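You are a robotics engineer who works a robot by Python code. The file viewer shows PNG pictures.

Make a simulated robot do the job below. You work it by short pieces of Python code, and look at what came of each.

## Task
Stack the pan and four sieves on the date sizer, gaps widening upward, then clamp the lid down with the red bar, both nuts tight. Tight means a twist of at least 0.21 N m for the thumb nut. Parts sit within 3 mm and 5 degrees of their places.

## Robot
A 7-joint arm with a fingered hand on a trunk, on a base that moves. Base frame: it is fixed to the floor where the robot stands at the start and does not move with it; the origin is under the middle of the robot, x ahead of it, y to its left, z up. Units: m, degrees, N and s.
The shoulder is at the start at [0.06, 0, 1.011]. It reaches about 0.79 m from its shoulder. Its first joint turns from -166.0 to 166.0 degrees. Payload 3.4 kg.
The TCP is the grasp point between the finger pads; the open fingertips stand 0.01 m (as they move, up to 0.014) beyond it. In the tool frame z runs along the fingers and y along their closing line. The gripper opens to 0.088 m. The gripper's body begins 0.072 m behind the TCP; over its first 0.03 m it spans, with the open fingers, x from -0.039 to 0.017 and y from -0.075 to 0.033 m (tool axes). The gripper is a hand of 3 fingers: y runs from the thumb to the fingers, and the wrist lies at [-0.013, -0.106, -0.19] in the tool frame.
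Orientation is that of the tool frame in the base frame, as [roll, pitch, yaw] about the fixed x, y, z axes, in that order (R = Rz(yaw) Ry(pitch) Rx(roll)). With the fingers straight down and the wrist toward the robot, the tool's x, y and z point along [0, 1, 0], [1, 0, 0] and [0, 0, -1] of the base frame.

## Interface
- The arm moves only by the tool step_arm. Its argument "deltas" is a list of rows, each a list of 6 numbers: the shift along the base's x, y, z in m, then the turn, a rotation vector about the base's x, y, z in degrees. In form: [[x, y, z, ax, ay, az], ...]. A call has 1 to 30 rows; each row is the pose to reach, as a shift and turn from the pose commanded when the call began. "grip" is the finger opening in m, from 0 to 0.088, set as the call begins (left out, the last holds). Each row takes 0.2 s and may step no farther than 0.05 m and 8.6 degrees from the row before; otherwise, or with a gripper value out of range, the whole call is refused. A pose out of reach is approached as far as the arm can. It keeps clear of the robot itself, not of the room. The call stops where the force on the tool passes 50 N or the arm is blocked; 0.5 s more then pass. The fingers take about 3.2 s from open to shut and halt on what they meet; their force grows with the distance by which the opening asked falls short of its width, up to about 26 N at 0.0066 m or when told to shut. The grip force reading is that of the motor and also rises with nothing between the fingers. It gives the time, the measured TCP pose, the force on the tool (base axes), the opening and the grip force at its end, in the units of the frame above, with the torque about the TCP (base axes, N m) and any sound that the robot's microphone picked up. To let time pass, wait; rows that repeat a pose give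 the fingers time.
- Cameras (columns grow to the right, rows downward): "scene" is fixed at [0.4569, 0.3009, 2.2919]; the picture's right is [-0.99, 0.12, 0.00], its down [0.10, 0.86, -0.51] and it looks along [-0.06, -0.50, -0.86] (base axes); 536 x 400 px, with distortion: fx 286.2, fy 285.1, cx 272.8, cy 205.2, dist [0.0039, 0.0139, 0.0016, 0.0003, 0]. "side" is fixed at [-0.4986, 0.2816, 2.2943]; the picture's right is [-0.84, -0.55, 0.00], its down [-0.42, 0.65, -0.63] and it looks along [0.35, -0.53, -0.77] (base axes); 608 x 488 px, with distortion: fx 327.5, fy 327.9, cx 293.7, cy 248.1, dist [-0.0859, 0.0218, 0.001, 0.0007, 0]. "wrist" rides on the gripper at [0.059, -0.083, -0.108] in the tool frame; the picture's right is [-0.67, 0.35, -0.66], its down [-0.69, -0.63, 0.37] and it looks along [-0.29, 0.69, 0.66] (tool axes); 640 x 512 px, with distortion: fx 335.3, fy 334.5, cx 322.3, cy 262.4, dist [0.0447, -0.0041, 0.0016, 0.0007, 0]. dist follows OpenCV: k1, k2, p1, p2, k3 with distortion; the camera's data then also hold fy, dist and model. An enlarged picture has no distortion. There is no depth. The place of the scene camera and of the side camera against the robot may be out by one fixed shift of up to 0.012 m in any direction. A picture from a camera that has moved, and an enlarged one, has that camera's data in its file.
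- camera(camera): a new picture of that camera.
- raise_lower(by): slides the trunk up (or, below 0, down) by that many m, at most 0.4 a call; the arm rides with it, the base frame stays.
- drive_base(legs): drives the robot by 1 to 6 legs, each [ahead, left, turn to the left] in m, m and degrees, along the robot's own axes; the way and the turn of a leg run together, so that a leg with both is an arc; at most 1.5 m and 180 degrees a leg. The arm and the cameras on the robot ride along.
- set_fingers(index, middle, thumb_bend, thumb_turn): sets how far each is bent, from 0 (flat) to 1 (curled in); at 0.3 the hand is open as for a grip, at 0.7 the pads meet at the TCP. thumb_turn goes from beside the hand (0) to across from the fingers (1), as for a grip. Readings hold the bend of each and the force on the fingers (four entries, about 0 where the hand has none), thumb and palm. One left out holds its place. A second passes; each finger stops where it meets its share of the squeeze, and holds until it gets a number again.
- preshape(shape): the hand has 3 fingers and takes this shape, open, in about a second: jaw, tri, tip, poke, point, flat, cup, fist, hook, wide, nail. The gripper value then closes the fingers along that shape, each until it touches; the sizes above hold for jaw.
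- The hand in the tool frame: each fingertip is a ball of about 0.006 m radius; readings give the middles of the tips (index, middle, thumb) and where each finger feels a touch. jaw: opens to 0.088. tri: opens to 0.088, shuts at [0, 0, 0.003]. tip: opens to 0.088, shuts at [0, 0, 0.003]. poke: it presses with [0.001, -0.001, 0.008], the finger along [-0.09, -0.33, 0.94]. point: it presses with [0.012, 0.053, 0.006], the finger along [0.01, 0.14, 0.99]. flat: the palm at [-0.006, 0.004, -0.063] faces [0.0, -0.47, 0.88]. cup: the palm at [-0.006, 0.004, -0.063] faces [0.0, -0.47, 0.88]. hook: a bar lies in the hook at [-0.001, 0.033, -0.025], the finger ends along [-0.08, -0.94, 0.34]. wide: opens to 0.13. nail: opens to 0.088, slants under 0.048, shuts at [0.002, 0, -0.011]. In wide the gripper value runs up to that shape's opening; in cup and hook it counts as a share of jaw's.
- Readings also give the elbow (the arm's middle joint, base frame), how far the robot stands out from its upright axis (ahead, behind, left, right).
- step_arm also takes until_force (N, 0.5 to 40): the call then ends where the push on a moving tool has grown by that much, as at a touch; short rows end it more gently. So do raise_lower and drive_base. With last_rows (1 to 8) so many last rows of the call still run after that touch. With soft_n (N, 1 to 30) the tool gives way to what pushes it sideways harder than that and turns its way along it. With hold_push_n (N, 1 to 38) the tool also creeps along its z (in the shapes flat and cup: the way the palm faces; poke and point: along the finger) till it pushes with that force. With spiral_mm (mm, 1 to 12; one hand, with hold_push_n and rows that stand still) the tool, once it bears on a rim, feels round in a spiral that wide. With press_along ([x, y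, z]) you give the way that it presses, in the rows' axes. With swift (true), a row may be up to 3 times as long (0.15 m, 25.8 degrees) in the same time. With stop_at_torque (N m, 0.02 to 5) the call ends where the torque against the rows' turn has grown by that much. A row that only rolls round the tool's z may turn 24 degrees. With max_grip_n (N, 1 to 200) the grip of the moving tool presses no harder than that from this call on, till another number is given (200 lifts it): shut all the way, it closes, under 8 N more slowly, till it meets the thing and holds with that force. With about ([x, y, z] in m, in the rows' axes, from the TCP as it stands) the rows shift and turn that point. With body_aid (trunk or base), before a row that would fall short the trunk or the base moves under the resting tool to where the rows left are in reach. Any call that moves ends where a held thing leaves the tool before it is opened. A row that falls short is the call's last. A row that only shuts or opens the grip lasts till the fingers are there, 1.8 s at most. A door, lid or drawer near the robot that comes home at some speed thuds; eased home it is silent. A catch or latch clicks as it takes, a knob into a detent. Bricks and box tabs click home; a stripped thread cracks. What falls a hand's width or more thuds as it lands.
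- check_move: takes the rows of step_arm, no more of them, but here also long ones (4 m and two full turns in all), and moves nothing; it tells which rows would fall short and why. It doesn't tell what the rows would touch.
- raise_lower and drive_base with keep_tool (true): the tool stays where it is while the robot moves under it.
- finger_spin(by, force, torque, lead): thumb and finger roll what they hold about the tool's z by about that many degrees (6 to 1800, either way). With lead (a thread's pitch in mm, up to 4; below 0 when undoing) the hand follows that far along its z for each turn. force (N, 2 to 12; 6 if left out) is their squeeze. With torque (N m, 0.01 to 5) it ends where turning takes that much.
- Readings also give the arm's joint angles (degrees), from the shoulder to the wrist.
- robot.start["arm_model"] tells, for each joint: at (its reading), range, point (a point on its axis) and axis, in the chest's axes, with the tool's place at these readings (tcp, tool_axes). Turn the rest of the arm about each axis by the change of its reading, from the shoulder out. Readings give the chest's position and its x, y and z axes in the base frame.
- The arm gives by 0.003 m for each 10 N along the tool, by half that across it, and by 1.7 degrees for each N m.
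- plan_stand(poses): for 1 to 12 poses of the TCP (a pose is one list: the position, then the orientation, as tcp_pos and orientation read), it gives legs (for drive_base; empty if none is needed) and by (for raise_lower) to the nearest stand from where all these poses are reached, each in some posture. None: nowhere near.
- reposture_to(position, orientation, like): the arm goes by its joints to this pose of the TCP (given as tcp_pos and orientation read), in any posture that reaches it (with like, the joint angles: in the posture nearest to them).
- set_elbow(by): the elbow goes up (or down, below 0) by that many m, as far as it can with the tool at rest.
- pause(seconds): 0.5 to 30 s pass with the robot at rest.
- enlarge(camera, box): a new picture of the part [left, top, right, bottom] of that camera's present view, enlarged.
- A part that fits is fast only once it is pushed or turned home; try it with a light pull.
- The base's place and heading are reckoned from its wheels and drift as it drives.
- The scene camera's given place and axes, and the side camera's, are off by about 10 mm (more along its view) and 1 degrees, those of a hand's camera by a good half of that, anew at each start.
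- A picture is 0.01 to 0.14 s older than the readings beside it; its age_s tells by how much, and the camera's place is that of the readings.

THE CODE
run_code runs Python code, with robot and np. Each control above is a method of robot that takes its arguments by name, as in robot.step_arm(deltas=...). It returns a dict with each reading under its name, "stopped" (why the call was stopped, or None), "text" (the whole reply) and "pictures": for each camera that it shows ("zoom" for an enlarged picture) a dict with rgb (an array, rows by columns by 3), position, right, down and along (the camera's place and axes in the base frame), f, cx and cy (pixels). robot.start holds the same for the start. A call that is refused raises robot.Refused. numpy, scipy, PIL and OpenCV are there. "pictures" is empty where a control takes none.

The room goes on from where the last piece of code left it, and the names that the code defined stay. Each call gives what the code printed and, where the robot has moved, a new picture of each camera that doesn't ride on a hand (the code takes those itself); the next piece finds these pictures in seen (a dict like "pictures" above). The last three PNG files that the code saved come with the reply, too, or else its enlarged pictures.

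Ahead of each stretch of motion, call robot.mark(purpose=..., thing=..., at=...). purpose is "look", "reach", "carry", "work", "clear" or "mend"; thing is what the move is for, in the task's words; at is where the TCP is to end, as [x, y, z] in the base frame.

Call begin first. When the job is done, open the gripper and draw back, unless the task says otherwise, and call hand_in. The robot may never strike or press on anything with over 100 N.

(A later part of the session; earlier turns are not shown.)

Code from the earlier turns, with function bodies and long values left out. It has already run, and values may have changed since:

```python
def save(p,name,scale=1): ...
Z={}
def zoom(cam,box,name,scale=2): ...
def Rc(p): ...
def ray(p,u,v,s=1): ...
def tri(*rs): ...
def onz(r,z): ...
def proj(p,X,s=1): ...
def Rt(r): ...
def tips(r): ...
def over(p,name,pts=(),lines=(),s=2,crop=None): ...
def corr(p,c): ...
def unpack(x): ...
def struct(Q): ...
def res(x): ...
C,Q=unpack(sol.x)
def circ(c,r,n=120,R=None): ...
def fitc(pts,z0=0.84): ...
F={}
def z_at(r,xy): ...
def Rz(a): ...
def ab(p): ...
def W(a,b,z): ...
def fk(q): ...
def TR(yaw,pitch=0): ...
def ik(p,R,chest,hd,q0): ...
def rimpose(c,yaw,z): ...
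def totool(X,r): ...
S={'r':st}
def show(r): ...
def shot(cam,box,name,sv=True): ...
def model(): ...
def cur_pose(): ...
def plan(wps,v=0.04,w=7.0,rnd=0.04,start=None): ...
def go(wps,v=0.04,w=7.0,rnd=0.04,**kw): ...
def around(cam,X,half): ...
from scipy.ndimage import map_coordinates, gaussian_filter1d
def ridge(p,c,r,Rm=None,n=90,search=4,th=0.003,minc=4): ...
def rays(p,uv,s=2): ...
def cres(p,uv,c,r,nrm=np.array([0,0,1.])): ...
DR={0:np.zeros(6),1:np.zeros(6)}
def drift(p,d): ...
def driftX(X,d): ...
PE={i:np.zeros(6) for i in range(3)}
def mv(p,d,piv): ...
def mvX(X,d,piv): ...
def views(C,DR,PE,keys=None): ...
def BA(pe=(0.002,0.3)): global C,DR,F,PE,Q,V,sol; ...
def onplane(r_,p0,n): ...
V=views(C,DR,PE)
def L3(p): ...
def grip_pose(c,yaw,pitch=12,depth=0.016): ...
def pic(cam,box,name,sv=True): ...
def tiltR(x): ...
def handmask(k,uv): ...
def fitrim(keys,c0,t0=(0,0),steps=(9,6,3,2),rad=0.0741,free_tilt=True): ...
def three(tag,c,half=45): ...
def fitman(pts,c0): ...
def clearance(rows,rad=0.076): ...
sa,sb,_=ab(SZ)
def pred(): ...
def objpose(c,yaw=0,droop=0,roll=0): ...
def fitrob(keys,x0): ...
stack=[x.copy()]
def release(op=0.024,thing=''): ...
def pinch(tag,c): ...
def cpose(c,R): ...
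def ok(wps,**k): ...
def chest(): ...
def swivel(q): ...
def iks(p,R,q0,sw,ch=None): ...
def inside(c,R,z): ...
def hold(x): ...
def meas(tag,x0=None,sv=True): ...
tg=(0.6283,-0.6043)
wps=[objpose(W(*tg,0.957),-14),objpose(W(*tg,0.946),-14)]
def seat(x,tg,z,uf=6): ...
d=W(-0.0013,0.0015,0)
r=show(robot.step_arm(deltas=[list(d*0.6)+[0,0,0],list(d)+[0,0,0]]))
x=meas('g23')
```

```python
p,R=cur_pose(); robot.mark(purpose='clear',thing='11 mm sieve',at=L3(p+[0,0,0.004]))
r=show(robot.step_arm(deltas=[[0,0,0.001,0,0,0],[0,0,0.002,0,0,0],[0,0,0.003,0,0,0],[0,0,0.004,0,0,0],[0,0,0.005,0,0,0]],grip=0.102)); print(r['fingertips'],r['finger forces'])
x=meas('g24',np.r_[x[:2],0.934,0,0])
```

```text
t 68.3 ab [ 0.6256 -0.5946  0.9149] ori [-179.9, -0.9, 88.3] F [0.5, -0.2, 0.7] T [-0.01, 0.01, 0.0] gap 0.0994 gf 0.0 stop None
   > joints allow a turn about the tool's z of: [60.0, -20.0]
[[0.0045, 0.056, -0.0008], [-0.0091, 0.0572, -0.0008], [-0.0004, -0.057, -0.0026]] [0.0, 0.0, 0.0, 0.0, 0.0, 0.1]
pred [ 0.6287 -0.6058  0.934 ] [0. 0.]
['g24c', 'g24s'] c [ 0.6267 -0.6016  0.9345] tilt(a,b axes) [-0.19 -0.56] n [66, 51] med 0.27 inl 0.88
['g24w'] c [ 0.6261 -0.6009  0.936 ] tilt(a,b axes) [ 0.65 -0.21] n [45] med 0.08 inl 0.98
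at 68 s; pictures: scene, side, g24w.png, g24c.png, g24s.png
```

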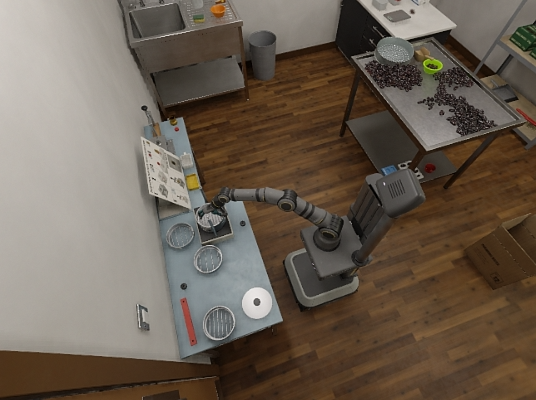

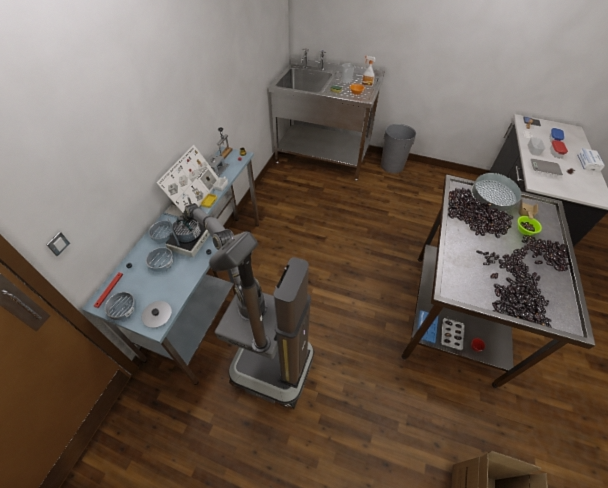

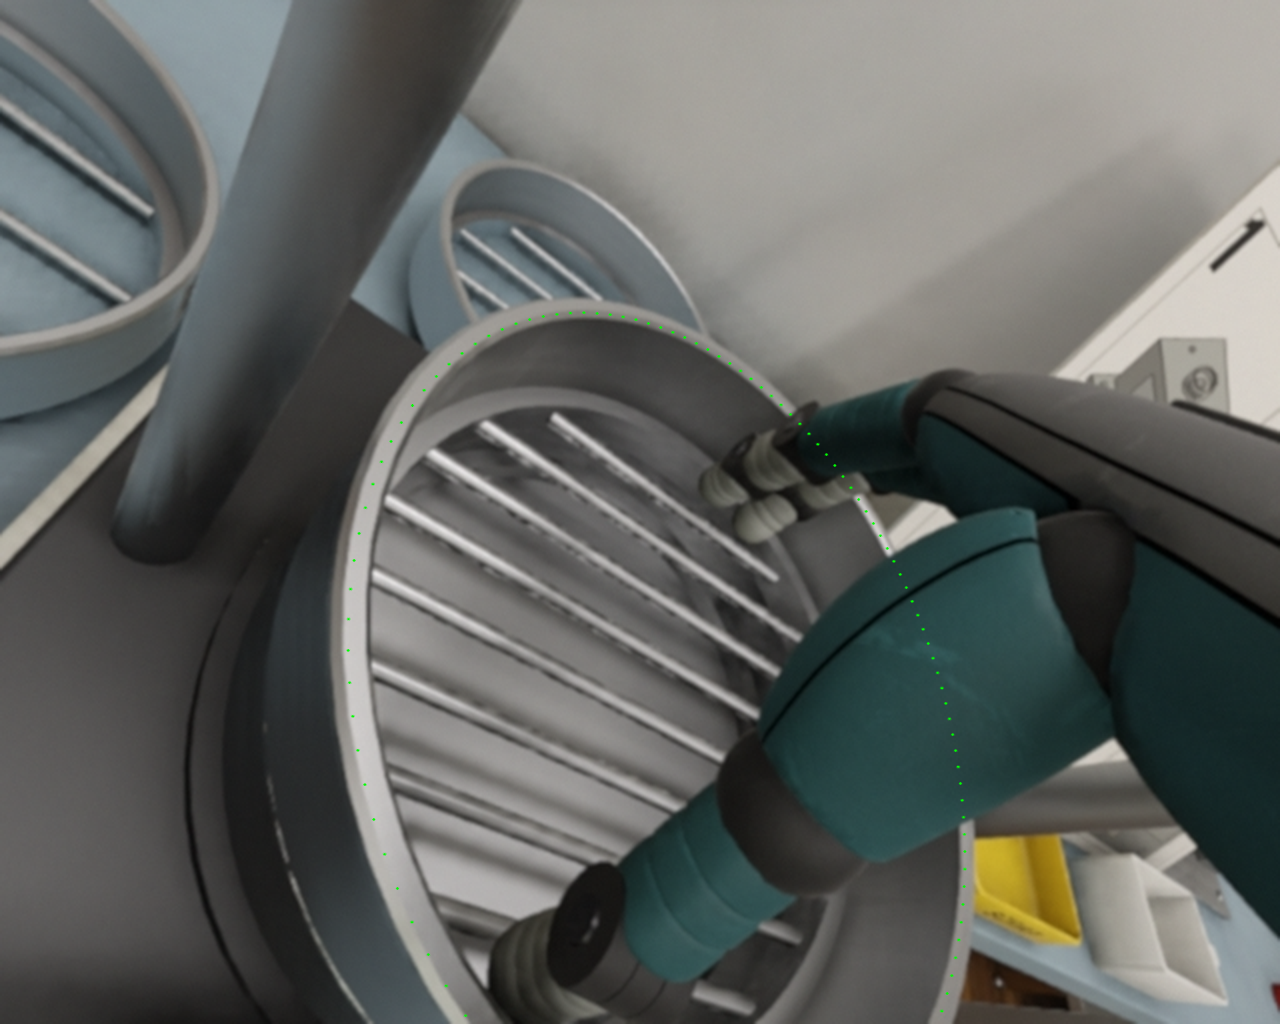

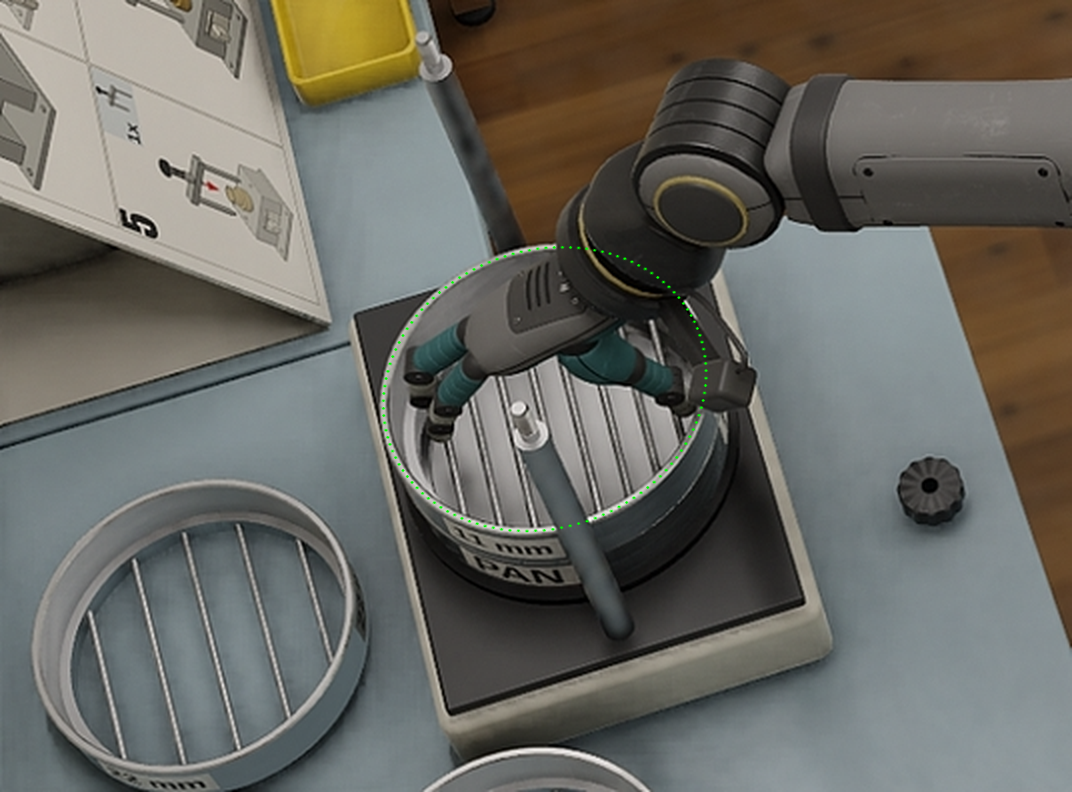

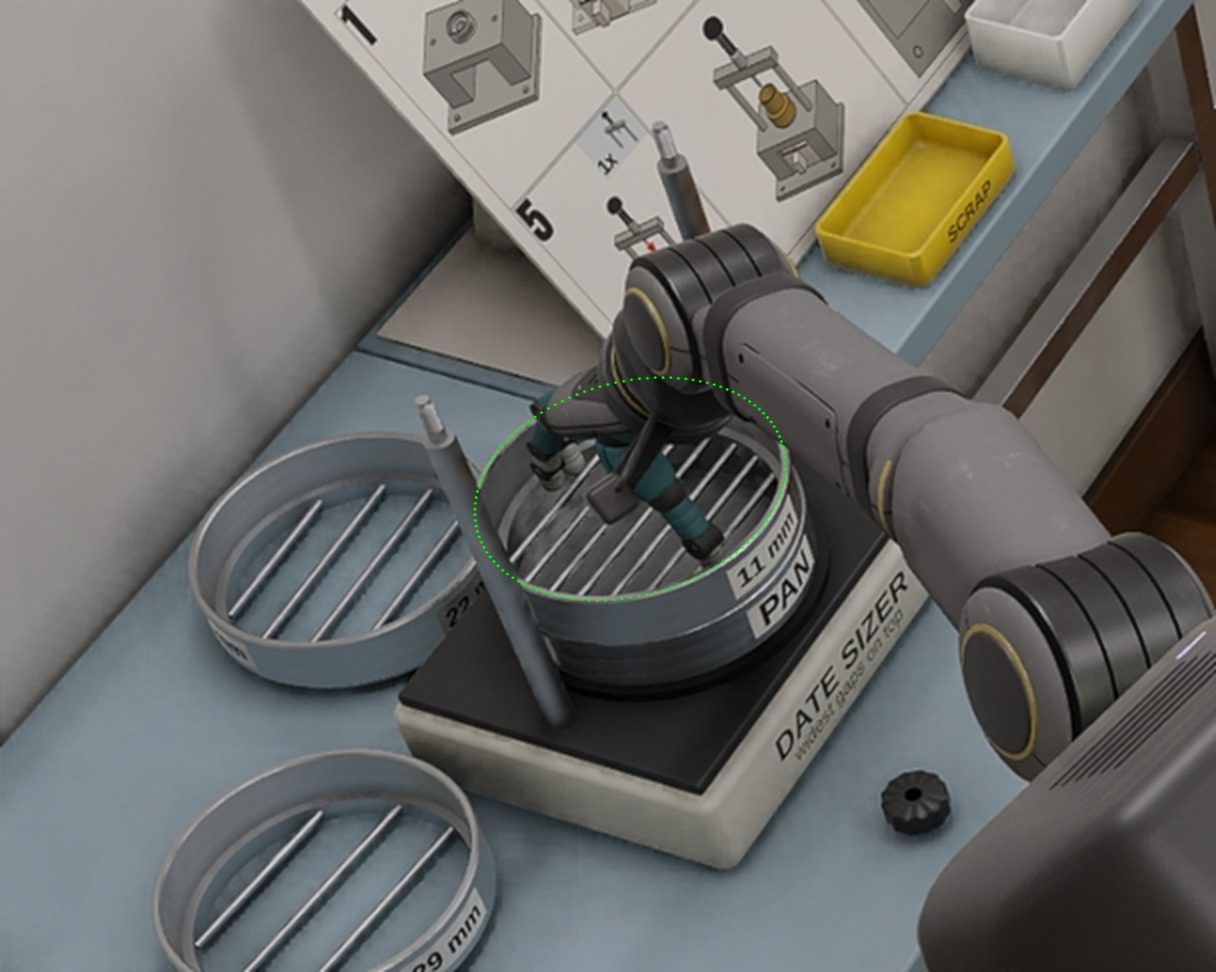

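```python
def avgpic(cam,box,name,n=3):
    acc=0
    for i in range(n): pic(cam,box,name,False); acc=acc+np.asarray(Z[name]['rgb']).astype(float)
    Z[name]=dict(Z[name]); Z[name]['rgb']=acc/n; V.update(views(C,DR,PE,[name])); return V[name]
def sil(p,c,rad,side,zs):
    "silhouette line of an upright cylinder"
    o=np.array(p['position'])[:2]; d=np.array(c[:2])-o; D=np.linalg.norm(d); d/=D; n=np.array([-d[1],d[0]])*side; s=rad/D
    xy=np.array(c[:2])+rad*(n*np.sqrt(1-s*s)-d*s); return np.array([[*xy,z] for z in zs]),np.r_[n*np.sqrt(1-s*s)-d*s,0]
def siloff(p,c,rad,side,z0,z1,rng=0.004):
    "outward offset (m) of the strongest edge from the predicted silhouette"
    L,n=sil(p,c,rad,side,np.linspace(z0,z1,25)); s=np.arange(-rng-0.002,rng+0.002,0.0001); img=np.asarray(p['rgb']).astype(float)
    q=proj(p,(L[:,None]+s[None,:,None]*n).reshape(-1,3))
    pr=np.stack([map_coordinates(img[...,k],[q[:,1],q[:,0]],order=3).reshape(len(L),-1) for k in range(3)],-1)
    g=np.sqrt((gaussian_filter1d(pr,4,axis=1,order=1)**2).sum(-1)).mean(0); g[abs(s)>rng]=0; j=np.argmax(g); return s[j],g[j]*10
def cylfit(keys,c,rad,z0,z1,rng=0.004,skip=(),fixr=False,vb=True):
    A=[];b=[];info=[]
    for k in keys:
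        for sd in(1,-1):
            if (k,sd) in skip: continue
            o,g=siloff(V[k],c,rad,sd,z0,z1,rng); n=sil(V[k],c,rad,sd,[0])[1]; info.append((k,sd,round(o*1000,1),round(g)))
            A.append([n[0],n[1],1]); b.append(o)
    if fixr: A.append([0,0,100]); b.append(0)
    s=np.linalg.lstsq(np.array(A),np.array(b),rcond=None)[0]; out=np.r_[np.array(c[:2])+s[:2],(z0+z1)/2]
    if vb: print(ab(out),'r',round(rad+s[2],4),'res',(np.array(A)@s-b).round(4),[tuple(map(str,i)) for i in info])
    return out,rad+s[2]
cS=W(sa,sb,0.975)
BOXC=around('scene',cS,45); BOXS=around('side',cS,50)
avgpic('scene',BOXC,'mc'); avgpic('side',BOXS,'ms')
for n in('postNearTop','postFarTop'):
    for zz in((0.88,0.92),(0.96,1.0),(1.015,1.05)):
        cylfit(['c1','s1'],Q[n],0.007,*zz,rng=0.003)
cylfit(['mc','ms'],Q['postNearTop'],0.007,1.015,1.05,rng=0.003);cylfit(['mc','ms'],Q['postFarTop'],0.007,1.025,1.05,rng=0.003)
print('pan before'); cylfit(['g10c','g10s'],stack[0],0.076,0.875,0.897)
print('pan'); cylfit(['mc','ms'],W(0.628,-0.604,0),0.076,0.875,0.897)
print('s11'); cylfit(['mc','ms'],x,0.076,0.906,0.93)
save(Z['mc'],'a.png',2); save(Z['ms'],'b.png',2)
```

```text
[ 0.6267 -0.5068  0.9   ] r 0.0071 res [-0. -0.  0.  0.] [('c1', '1', '-0.1', '41'), ('c1', '-1', '0.4', '48'), ('s1', '1', '0.4', '31'), ('s1', '-1', '-0.3', '16')]
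[ 0.6269 -0.5068  0.98  ] r 0.0071 res [-0.0001 -0.0001  0.0001  0.0001] [('c1', '1', '0.1', '19'), ('c1', '-1', '0.2', '18'), ('s1', '1', '0.5', '39'), ('s1', '-1', '-0.5', '12')]
[ 0.6282 -0.5082  1.0325] r 0.0067 res [ 0.0006  0.0005 -0.0006 -0.0005] [('c1', '1', '0.2', '16'), ('c1', '-1', '-1.9', '16'), ('s1', '1', '0.5', '21'), ('s1', '-1', '0.0', '78')]
[ 0.6294 -0.7017  0.9   ] r 0.0075 res [-0.0005 -0.0004  0.0005  0.0004] [('c1', '1', '1.8', '51'), ('c1', '-1', '0.0', '32'), ('s1', '1', '0.3', '114'), ('s1', '-1', '-0.3', '116')]
[ 0.6282 -0.7006  0.98  ] r 0.007 res [-0. -0.  0.  0.] [('c1', '1', '-0.1', '116'), ('c1', '-1', '0.2', '20'), ('s1', '1', '0.2', '77'), ('s1', '-1', '-0.2', '150')]
[ 0.6282 -0.7006  1.0325] r 0.0071 res [-0.0001 -0.0001  0.0001  0.0001] [('c1', '1', '0.0', '71'), ('c1', '-1', '0.3', '47'), ('s1', '1', '0.2', '119'), ('s1', '-1', '-0.2', '149')]
[ 0.6287 -0.5084  1.0325] r 0.0078 res [-0.0007 -0.0006  0.0007  0.0006] [('mc', '1', '2.9', '100'), ('mc', '-1', '-0.1', '128'), ('ms', '1', '0.5', '28'), ('ms', '-1', '-0.3', '80')]
[ 0.6284 -0.7005  1.0375] r 0.007 res [-0.0001 -0.0001  0.0001  0.0001] [('mc', '1', '0.1', '69'), ('mc', '-1', '0.1', '36'), ('ms', '1', '0.3', '120'), ('ms', '-1', '-0.4', '139')]
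pan before
[ 0.6287 -0.6009  0.886 ] r 0.0756 res [ 0.0018  0.0017 -0.0019 -0.0016] [('g10c', '1', '-0.4', '140'), ('g10c', '-1', '-3.6', '112'), ('g10s', '1', '3.9', '12'), ('g10s', '-1', '-1.3', '56')]
pan
[ 0.6265 -0.6046  0.886 ] r 0.0753 res [-0.0018 -0.0017  0.0019  0.0016] [('mc', '1', '-0.4', '88'), ('mc', '-1', '2.6', '22'), ('ms', '1', '-4.0', '11'), ('ms', '-1', '-0.8', '46')]
s11
[ 0.6232 -0.5952  0.918 ] r 0.0758 res [ 0.0014  0.0013 -0.0014 -0.0012] [('mc', '1', '-3.5', '125'), ('mc', '-1', '1.7', '20'), ('ms', '1', '3.9', '41'), ('ms', '-1', '-1.0', '66')]
at 68 s; pictures: a.png, b.png
```

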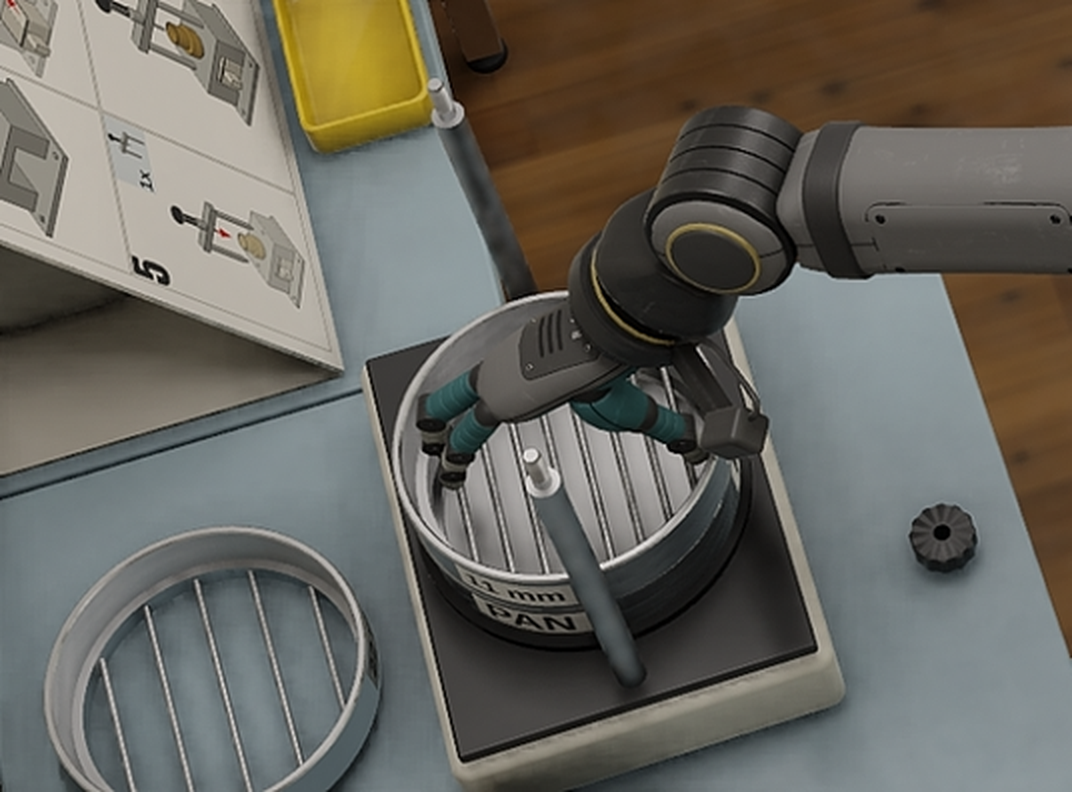

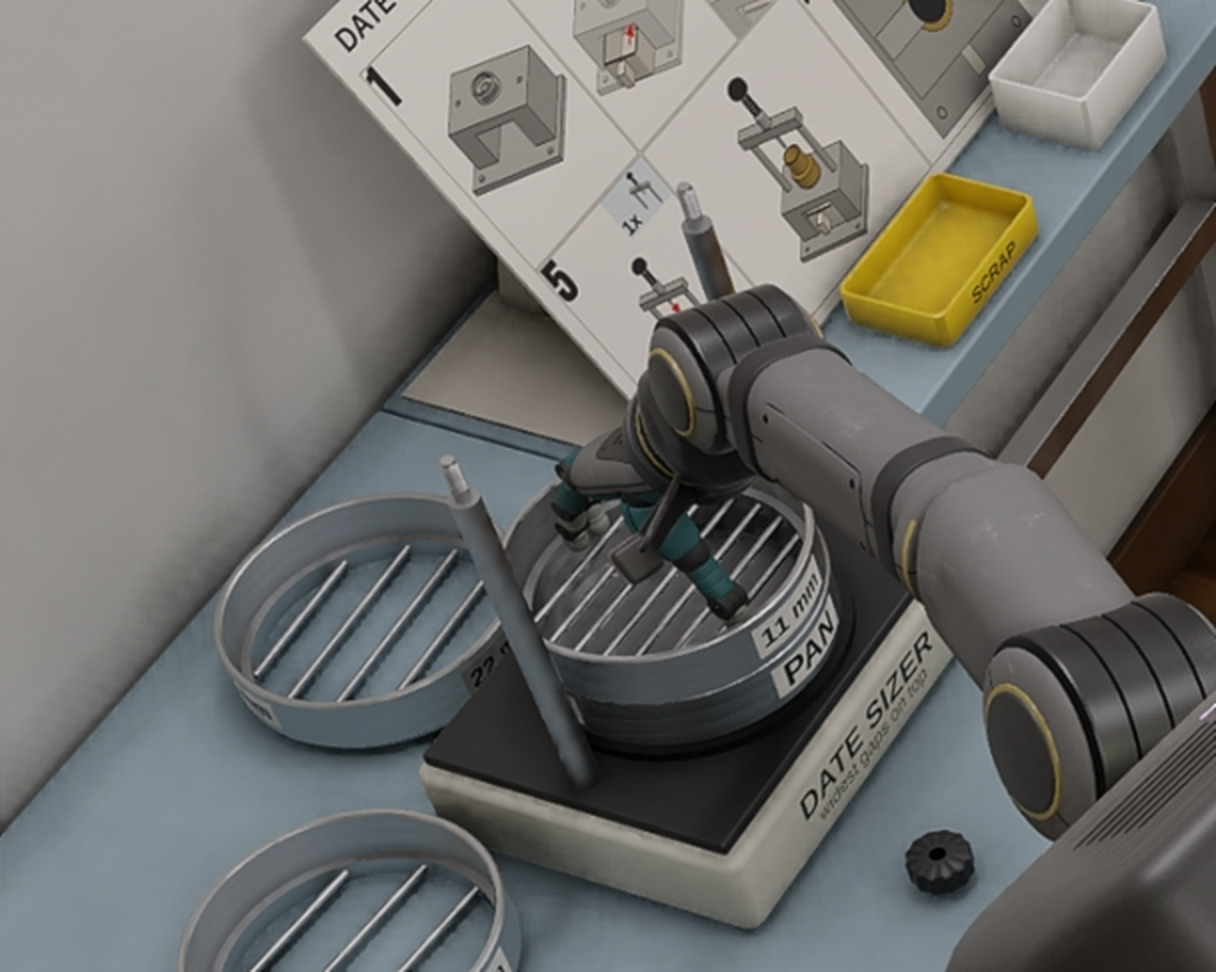

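```python
AX=(0.6275,-0.6037)
p,R=cur_pose(); a16=ab(F['s16'])
robot.mark(purpose='reach',thing='16 mm sieve',at=L3(np.r_[F['s16'][:2],0.82]))
wps=[(p+W(-0.003,0,0.048),R),(W(0.51,-0.58,0.97),TR(-12)),(W(0.50,-0.42,0.96),TR(-10)),(W(a16[0]-0.168,a16[1],0.885),TR(0))]
r=go(wps,v=0.042,rnd=[0.015,0.05,0.08]); print(r['joint angles'])
ks=three('g25',x[:3]); x=fitrim(ks[1:],x,steps=(4,3,2)); stack.append(x.copy()); save(Z['g25s'],'b.png',2)
pic('wrist',None,'d1',False)
r=show(robot.drive_base(legs=[[0.168,0,0]])); print(r['robot x, y, heading'],r['joint angles'])
pic('wrist',None,'d2',False)
for k in('d1','d2'):
    fitrim([k],F['s16'],steps=(12,6,4,3),free_tilt=False); over(V[k],k,[Q[n] for n in('barH1','barH2','barc1','barc3','nutB')],[circ(F[n][:3],0.0741) for n in('s16','s29')])
```

```text
t 73.2 ab [ 0.5501 -0.0695  0.8855] ori [179.9, -0.2, 102.4] F [0.1, -0.6, -0.6] T [0.0, -0.01, -0.01] gap 0.0994 gf 0.1 stop None
   > joints allow a turn about the tool's z of: [80.0, -120.0]
[-11.5, 31.9, 22.1, 93.6, -55.6, 33.8, 69.1]
['g25c', 'g25s'] c [ 0.6267 -0.602   0.9339] tilt(a,b axes) [-0.12  0.29] n [87, 75] med 0.17 inl 0.96
t 74.9 ab [ 0.7167 -0.0689  0.8846] ori [179.9, -0.2, 102.3] F [-0.2, 0.9, -0.2] T [0.04, -0.01, -0.03] gap 0.0994 gf 0.0 stop None
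[0.2259, -0.2526, 12.8] [-11.4, 31.9, 22.1, 93.6, -55.6, 33.8, 69.1]
['d1'] c [ 0.696  -0.0686  0.8531] tilt(a,b axes) [-0.  0.] n [46] med 0.56 inl 0.58
['d2'] c [ 0.7169 -0.0687  0.8393] tilt(a,b axes) [-0.  0.] n [42] med 0.15 inl 1.0
at 75 s; pictures: scene, side, b.png, d1.png, d2.png
```

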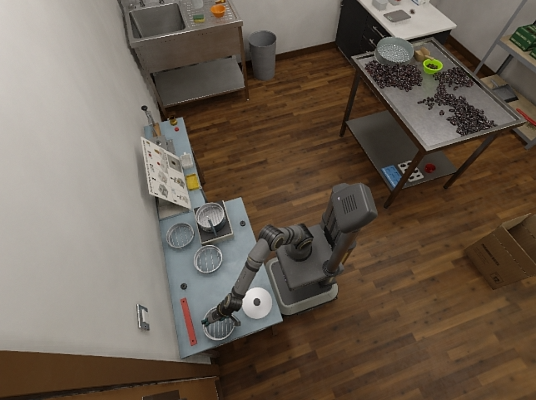

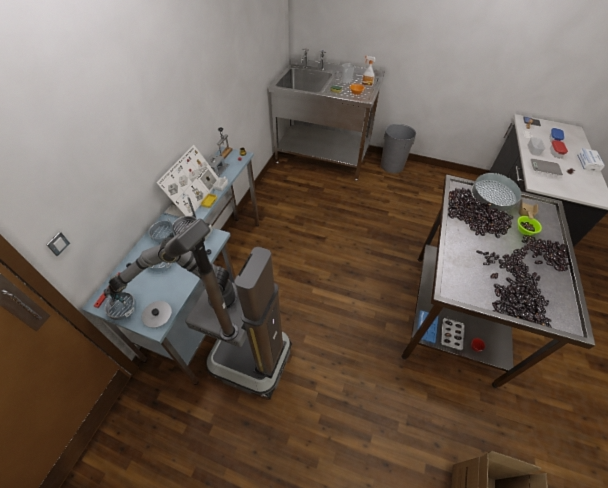

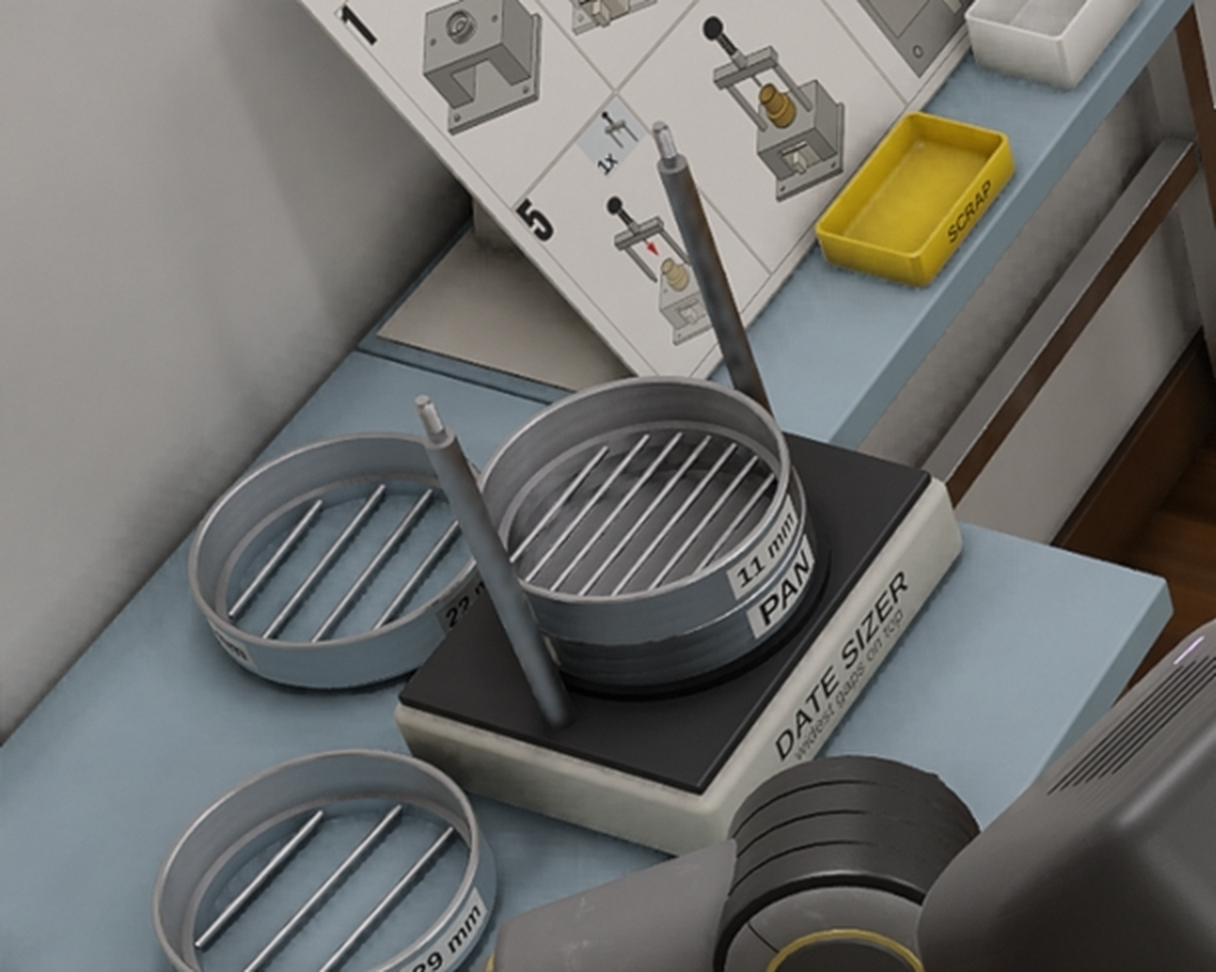

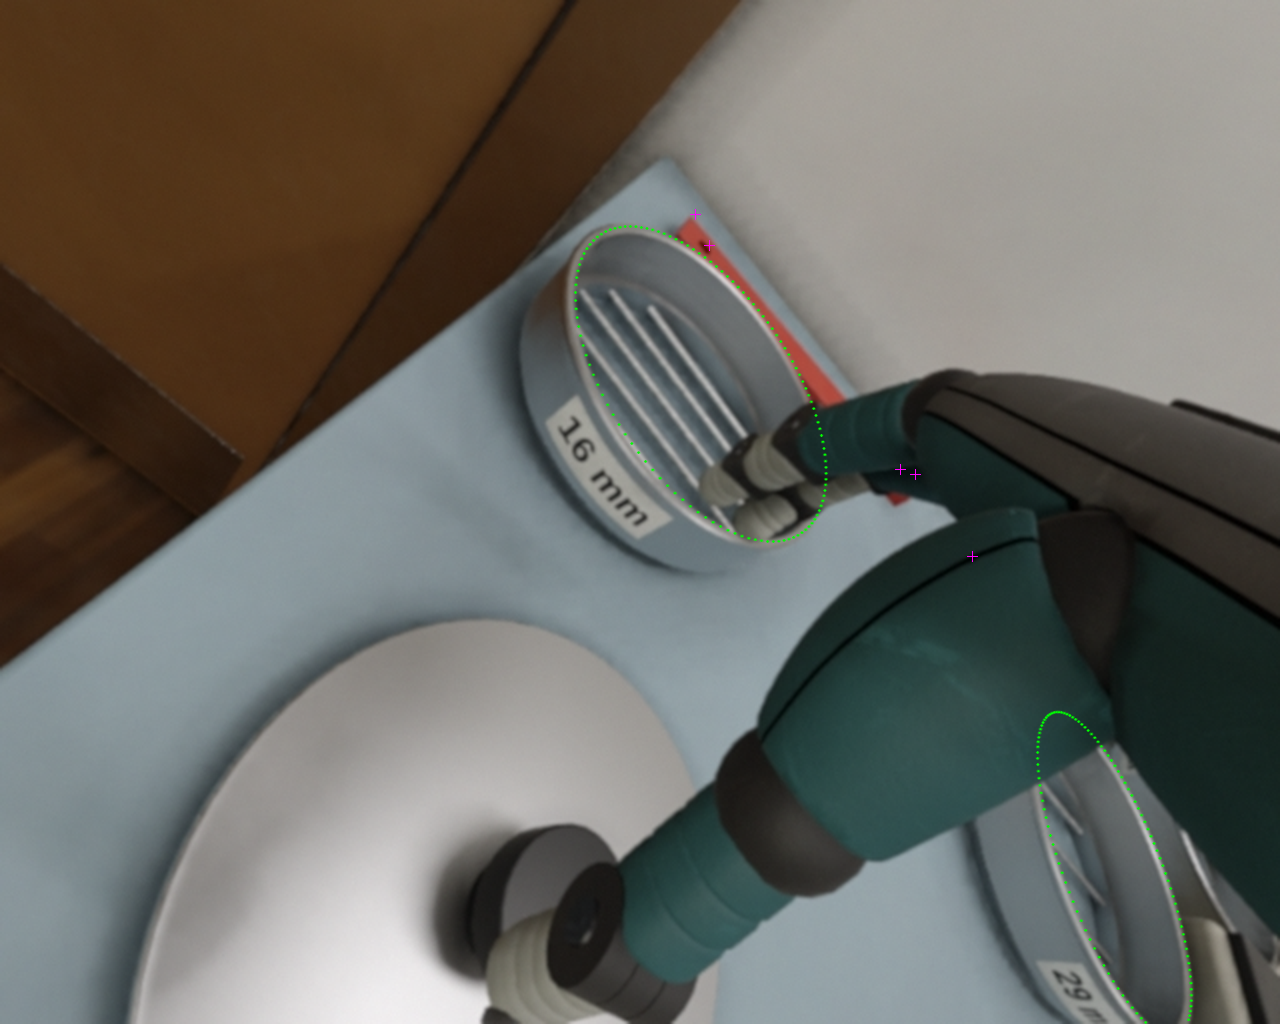

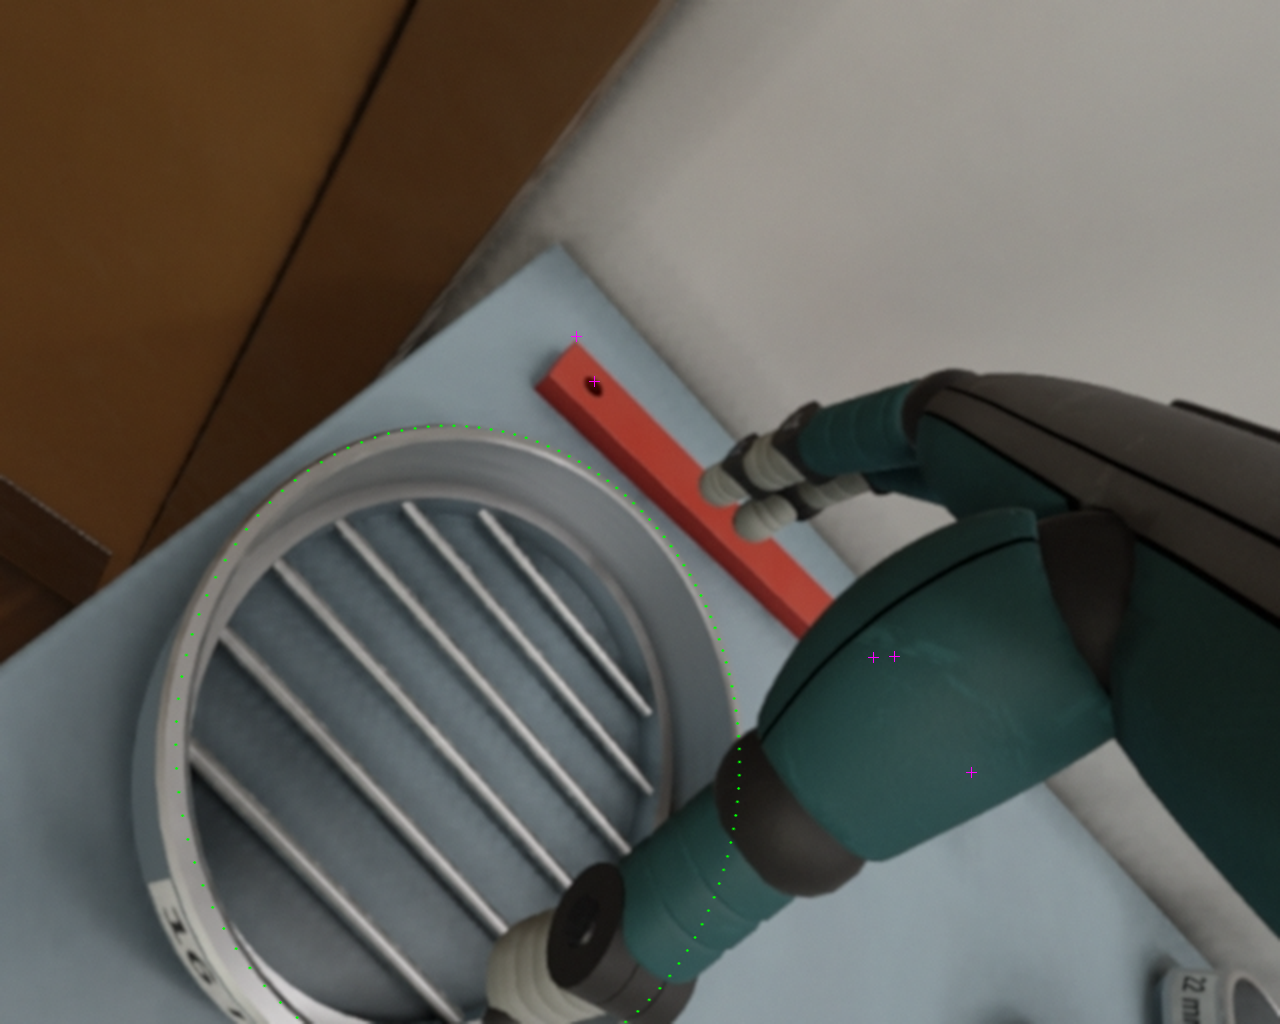

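```python
c16=W(0.7172,-0.0687,0.8406); R1=TR(-15)
r=go([(inside(c16,R1,0.855),TR(-11)),(inside(c16,R1,0.8195),R1)],v=0.018,w=6,rnd=0.015); print(r['finger forces'],r['joint angles'])
r=show(robot.step_arm(deltas=[[0]*6],grip=0.121)); print(r['fingertips'],r['finger forces'],r['bend'])
```

```text
t 76.6 ab [ 0.7155 -0.0669  0.8194] ori [-179.8, 0.0, 87.7] F [0.4, 0.2, -0.1] T [-0.01, 0.01, 0.03] gap 0.0994 gf 0.0 stop None
   > joints allow a turn about the tool's z of: [70.0, -130.0]
[0.0, 0.1, 0.1, 0.0, 0.0, 0.0] [-22.1, 41.3, 12.9, 90.1, -62.6, 38.2, 92.5]
t 77.9 ab [ 0.7155 -0.0671  0.819 ] ori [-179.9, -0.1, 87.7] F [0.4, 0.8, -0.1] T [-0.01, -0.02, 0.01] gap 0.124 gf 1.9 stop None
   > mean force: [0.19, 0.01, -1.09]
   > touch: [-, [-0.0088, 0.0732, -0.0199], [0.0028, -0.0704, -0.0079]]
   > joints allow a turn about the tool's z of: [70.0, -130.0]
[[0.0056, 0.0668, -0.0076], [-0.0091, 0.0618, -0.0048], [-0.0009, -0.0631, -0.0068]] [0.0, 8.2, 0.0, 0.0, 8.3, 0.0] [0.17, 0.22, 0.06, 1.0]
at 78 s; pictures: scene, side
```

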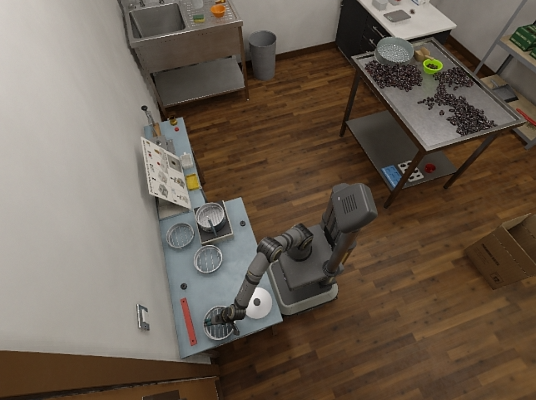

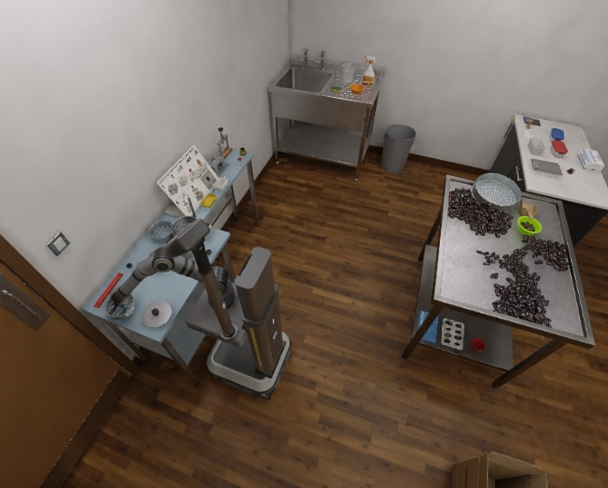

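```python
r=show(robot.step_arm(deltas=[[0,0,-0.0015,0,0,0],[0,0,-0.002,0,0,0]],grip=0.125)); print(r['fingertips'],r['finger forces'],r['bend'])
x=meas('g26',np.r_[c16,0,0]); hold(x)
```

```text
t 79.0 ab [ 0.7157 -0.0683  0.8168] ori [180.0, -0.1, 87.8] F [-0.4, -0.5, -0.1] T [0.0, -0.18, 0.02] gap 0.1266 gf 0.0 stop None
   > touch: [-, [-0.0089, 0.0729, -0.0209], [0.0015, -0.0696, -0.0068]]
   > joints allow a turn about the tool's z of: [70.0, -130.0]
[[0.0046, 0.0685, -0.0099], [-0.0092, 0.063, -0.0068], [-0.001, -0.0629, -0.0061]] [0.0, 10.8, 0.0, 0.0, 10.0, 0.1] [0.16, 0.21, 0.09, 1.0]
pred [ 0.7172 -0.0687  0.8406] [0. 0.]
['g26c', 'g26s'] c [ 0.7167 -0.0685  0.8423] tilt(a,b axes) [ 0.16 -0.08] n [75, 69] med 0.19 inl 0.97
['g26w'] c [ 0.7164 -0.0683  0.8416] tilt(a,b axes) [-0.11  0.82] n [43] med 0.09 inl 1.0
held at [ 0.0001  0.0011 -0.0255] yaw -14.8
at 79 s; pictures: scene, side, g26w.png, g26c.png, g26s.png
```

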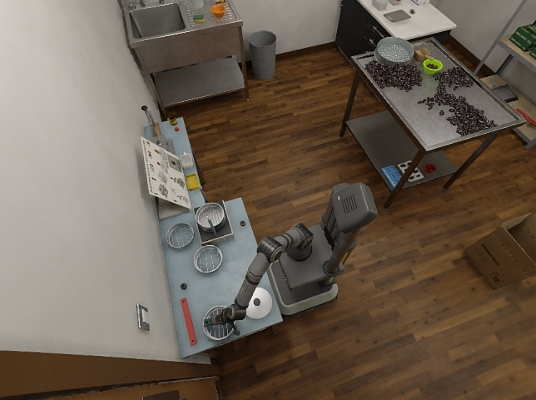

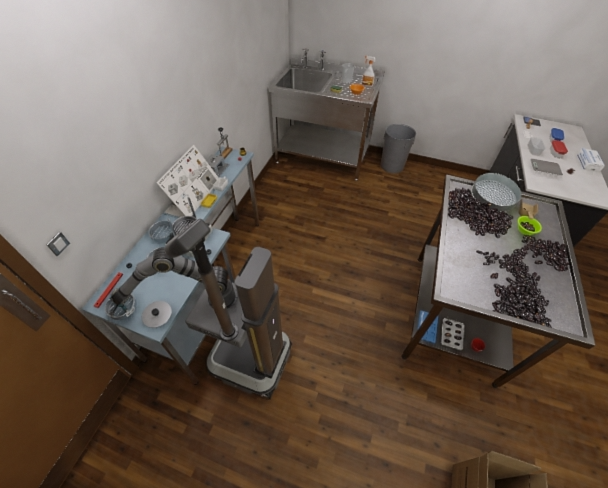

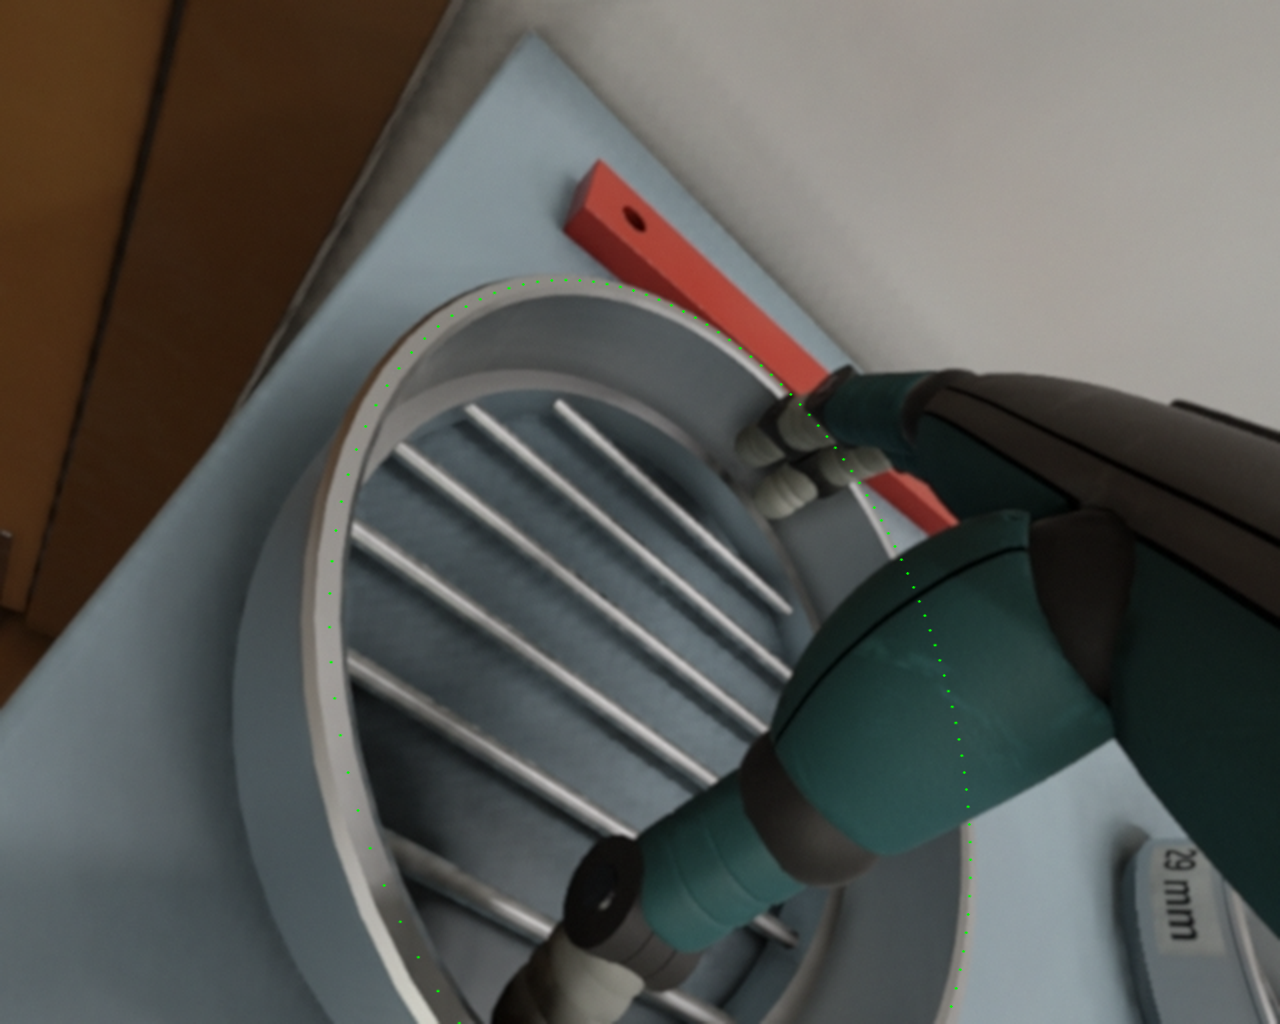

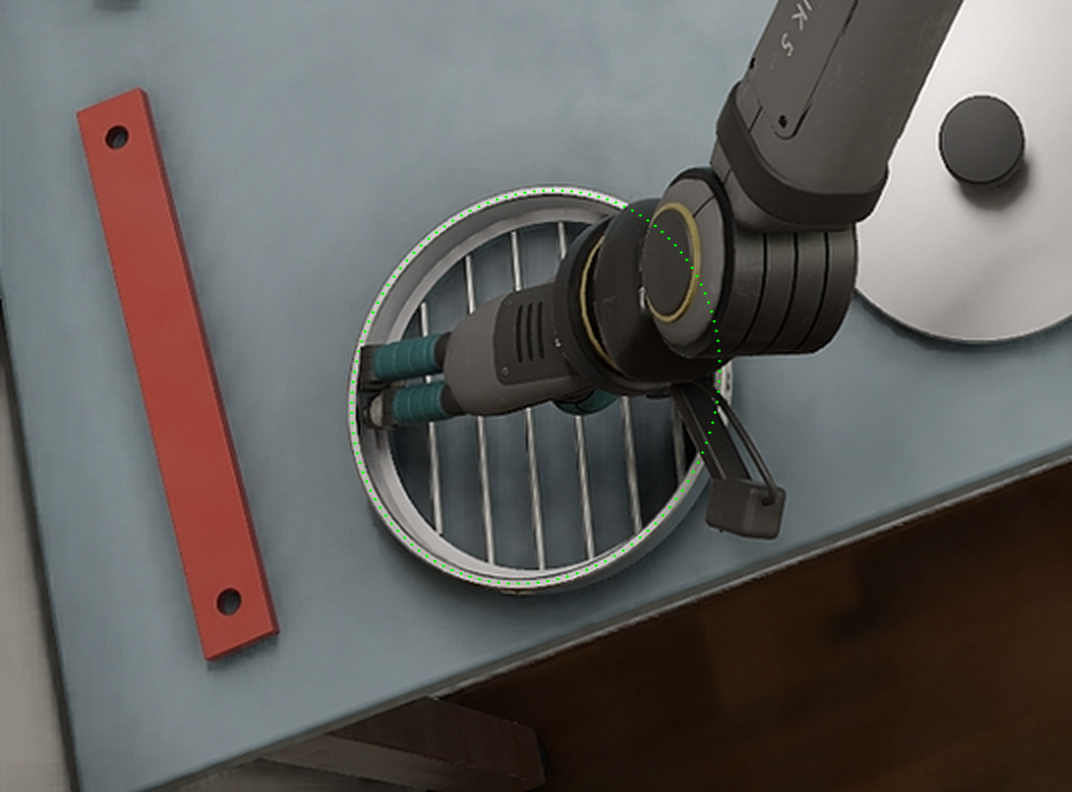

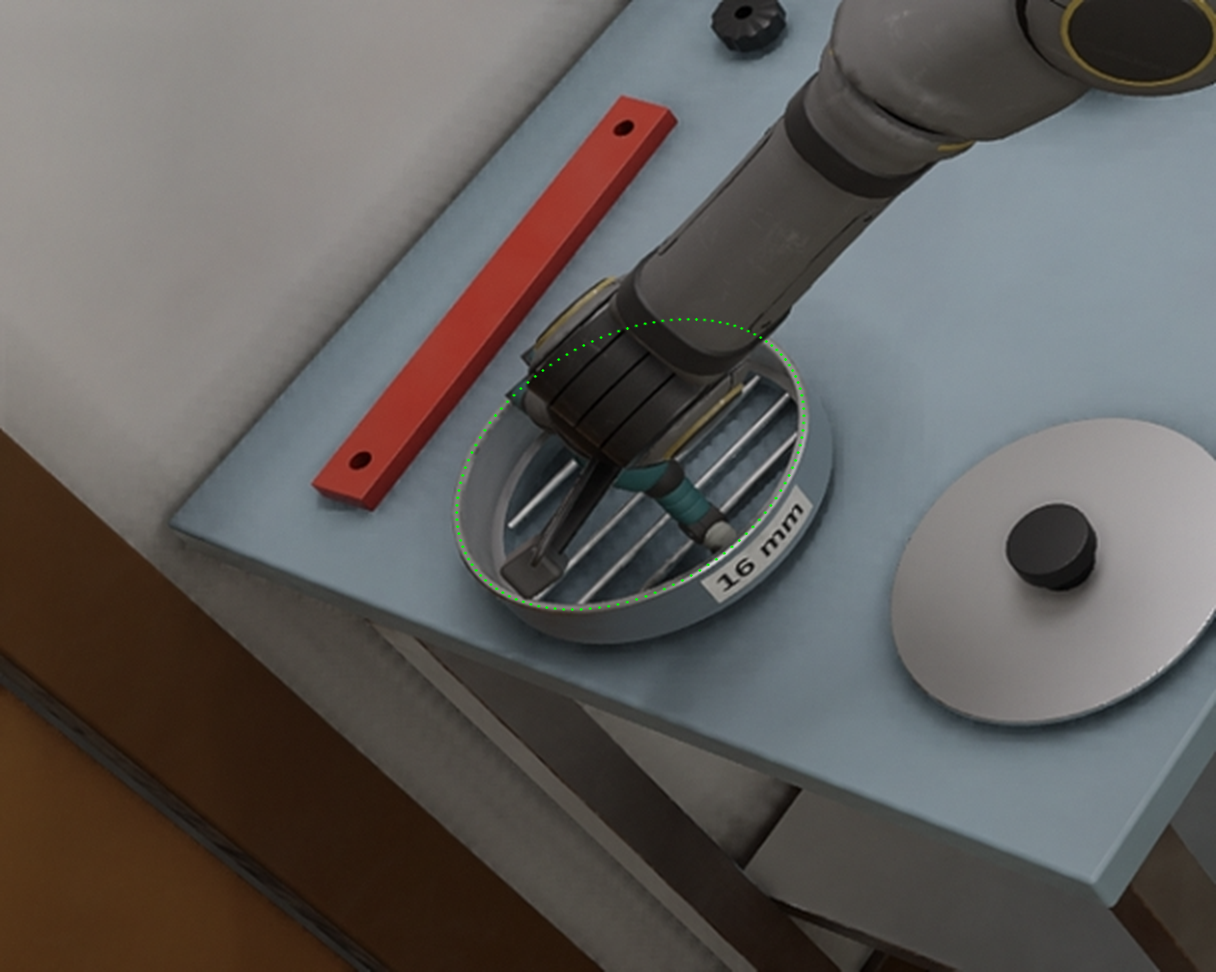

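```python
p,R=cur_pose()
robot.mark(purpose='carry',thing='16 mm sieve',at=L3(W(*AX,0.941)))
r=show(robot.step_arm(deltas=[[0,0,z,0,0,0] for z in(0.0005,0.003,0.012,0.024,0.032,0.035)],grip=0.128)); print(r['fingertips'],r['finger forces'],r['bend'])
x=meas('g27'); hold(x)
```

```text
t 80.9 ab [ 0.7167 -0.0682  0.8498] ori [-179.8, -0.1, 87.8] F [-0.1, 0.6, -2.5] T [0.02, -0.03, 0.04] gap 0.1265 gf 0.2 stop None
   > touch: [[0.003, 0.0744, -0.0088], [-0.0092, 0.0741, -0.0224], [0.0049, -0.0697, -0.0073]]
   > joints allow a turn about the tool's z of: [70.0, -130.0]
[[0.0043, 0.0695, -0.0117], [-0.0087, 0.0654, -0.0069], [-0.0009, -0.061, -0.0072]] [3.1, 31.8, 0.0, 0.1, 34.9, 0.1] [0.15, 0.19, 0.14, 1.0]
pred [ 0.7179 -0.0684  0.8753] [0.2157 0.1111]
['g27c', 'g27s'] c [ 0.7175 -0.0682  0.8758] tilt(a,b axes) [ 1.8  -1.13] n [71, 62] med 0.18 inl 0.97
['g27w'] c [ 0.7147 -0.069   0.8751] tilt(a,b axes) [ 1.97 -0.02] n [40] med 0.06 inl 0.98
held at [ 0.0002  0.0006 -0.026 ] yaw -14.8
at 81 s; pictures: scene, side, g27w.png, g27c.png, g27s.png
```

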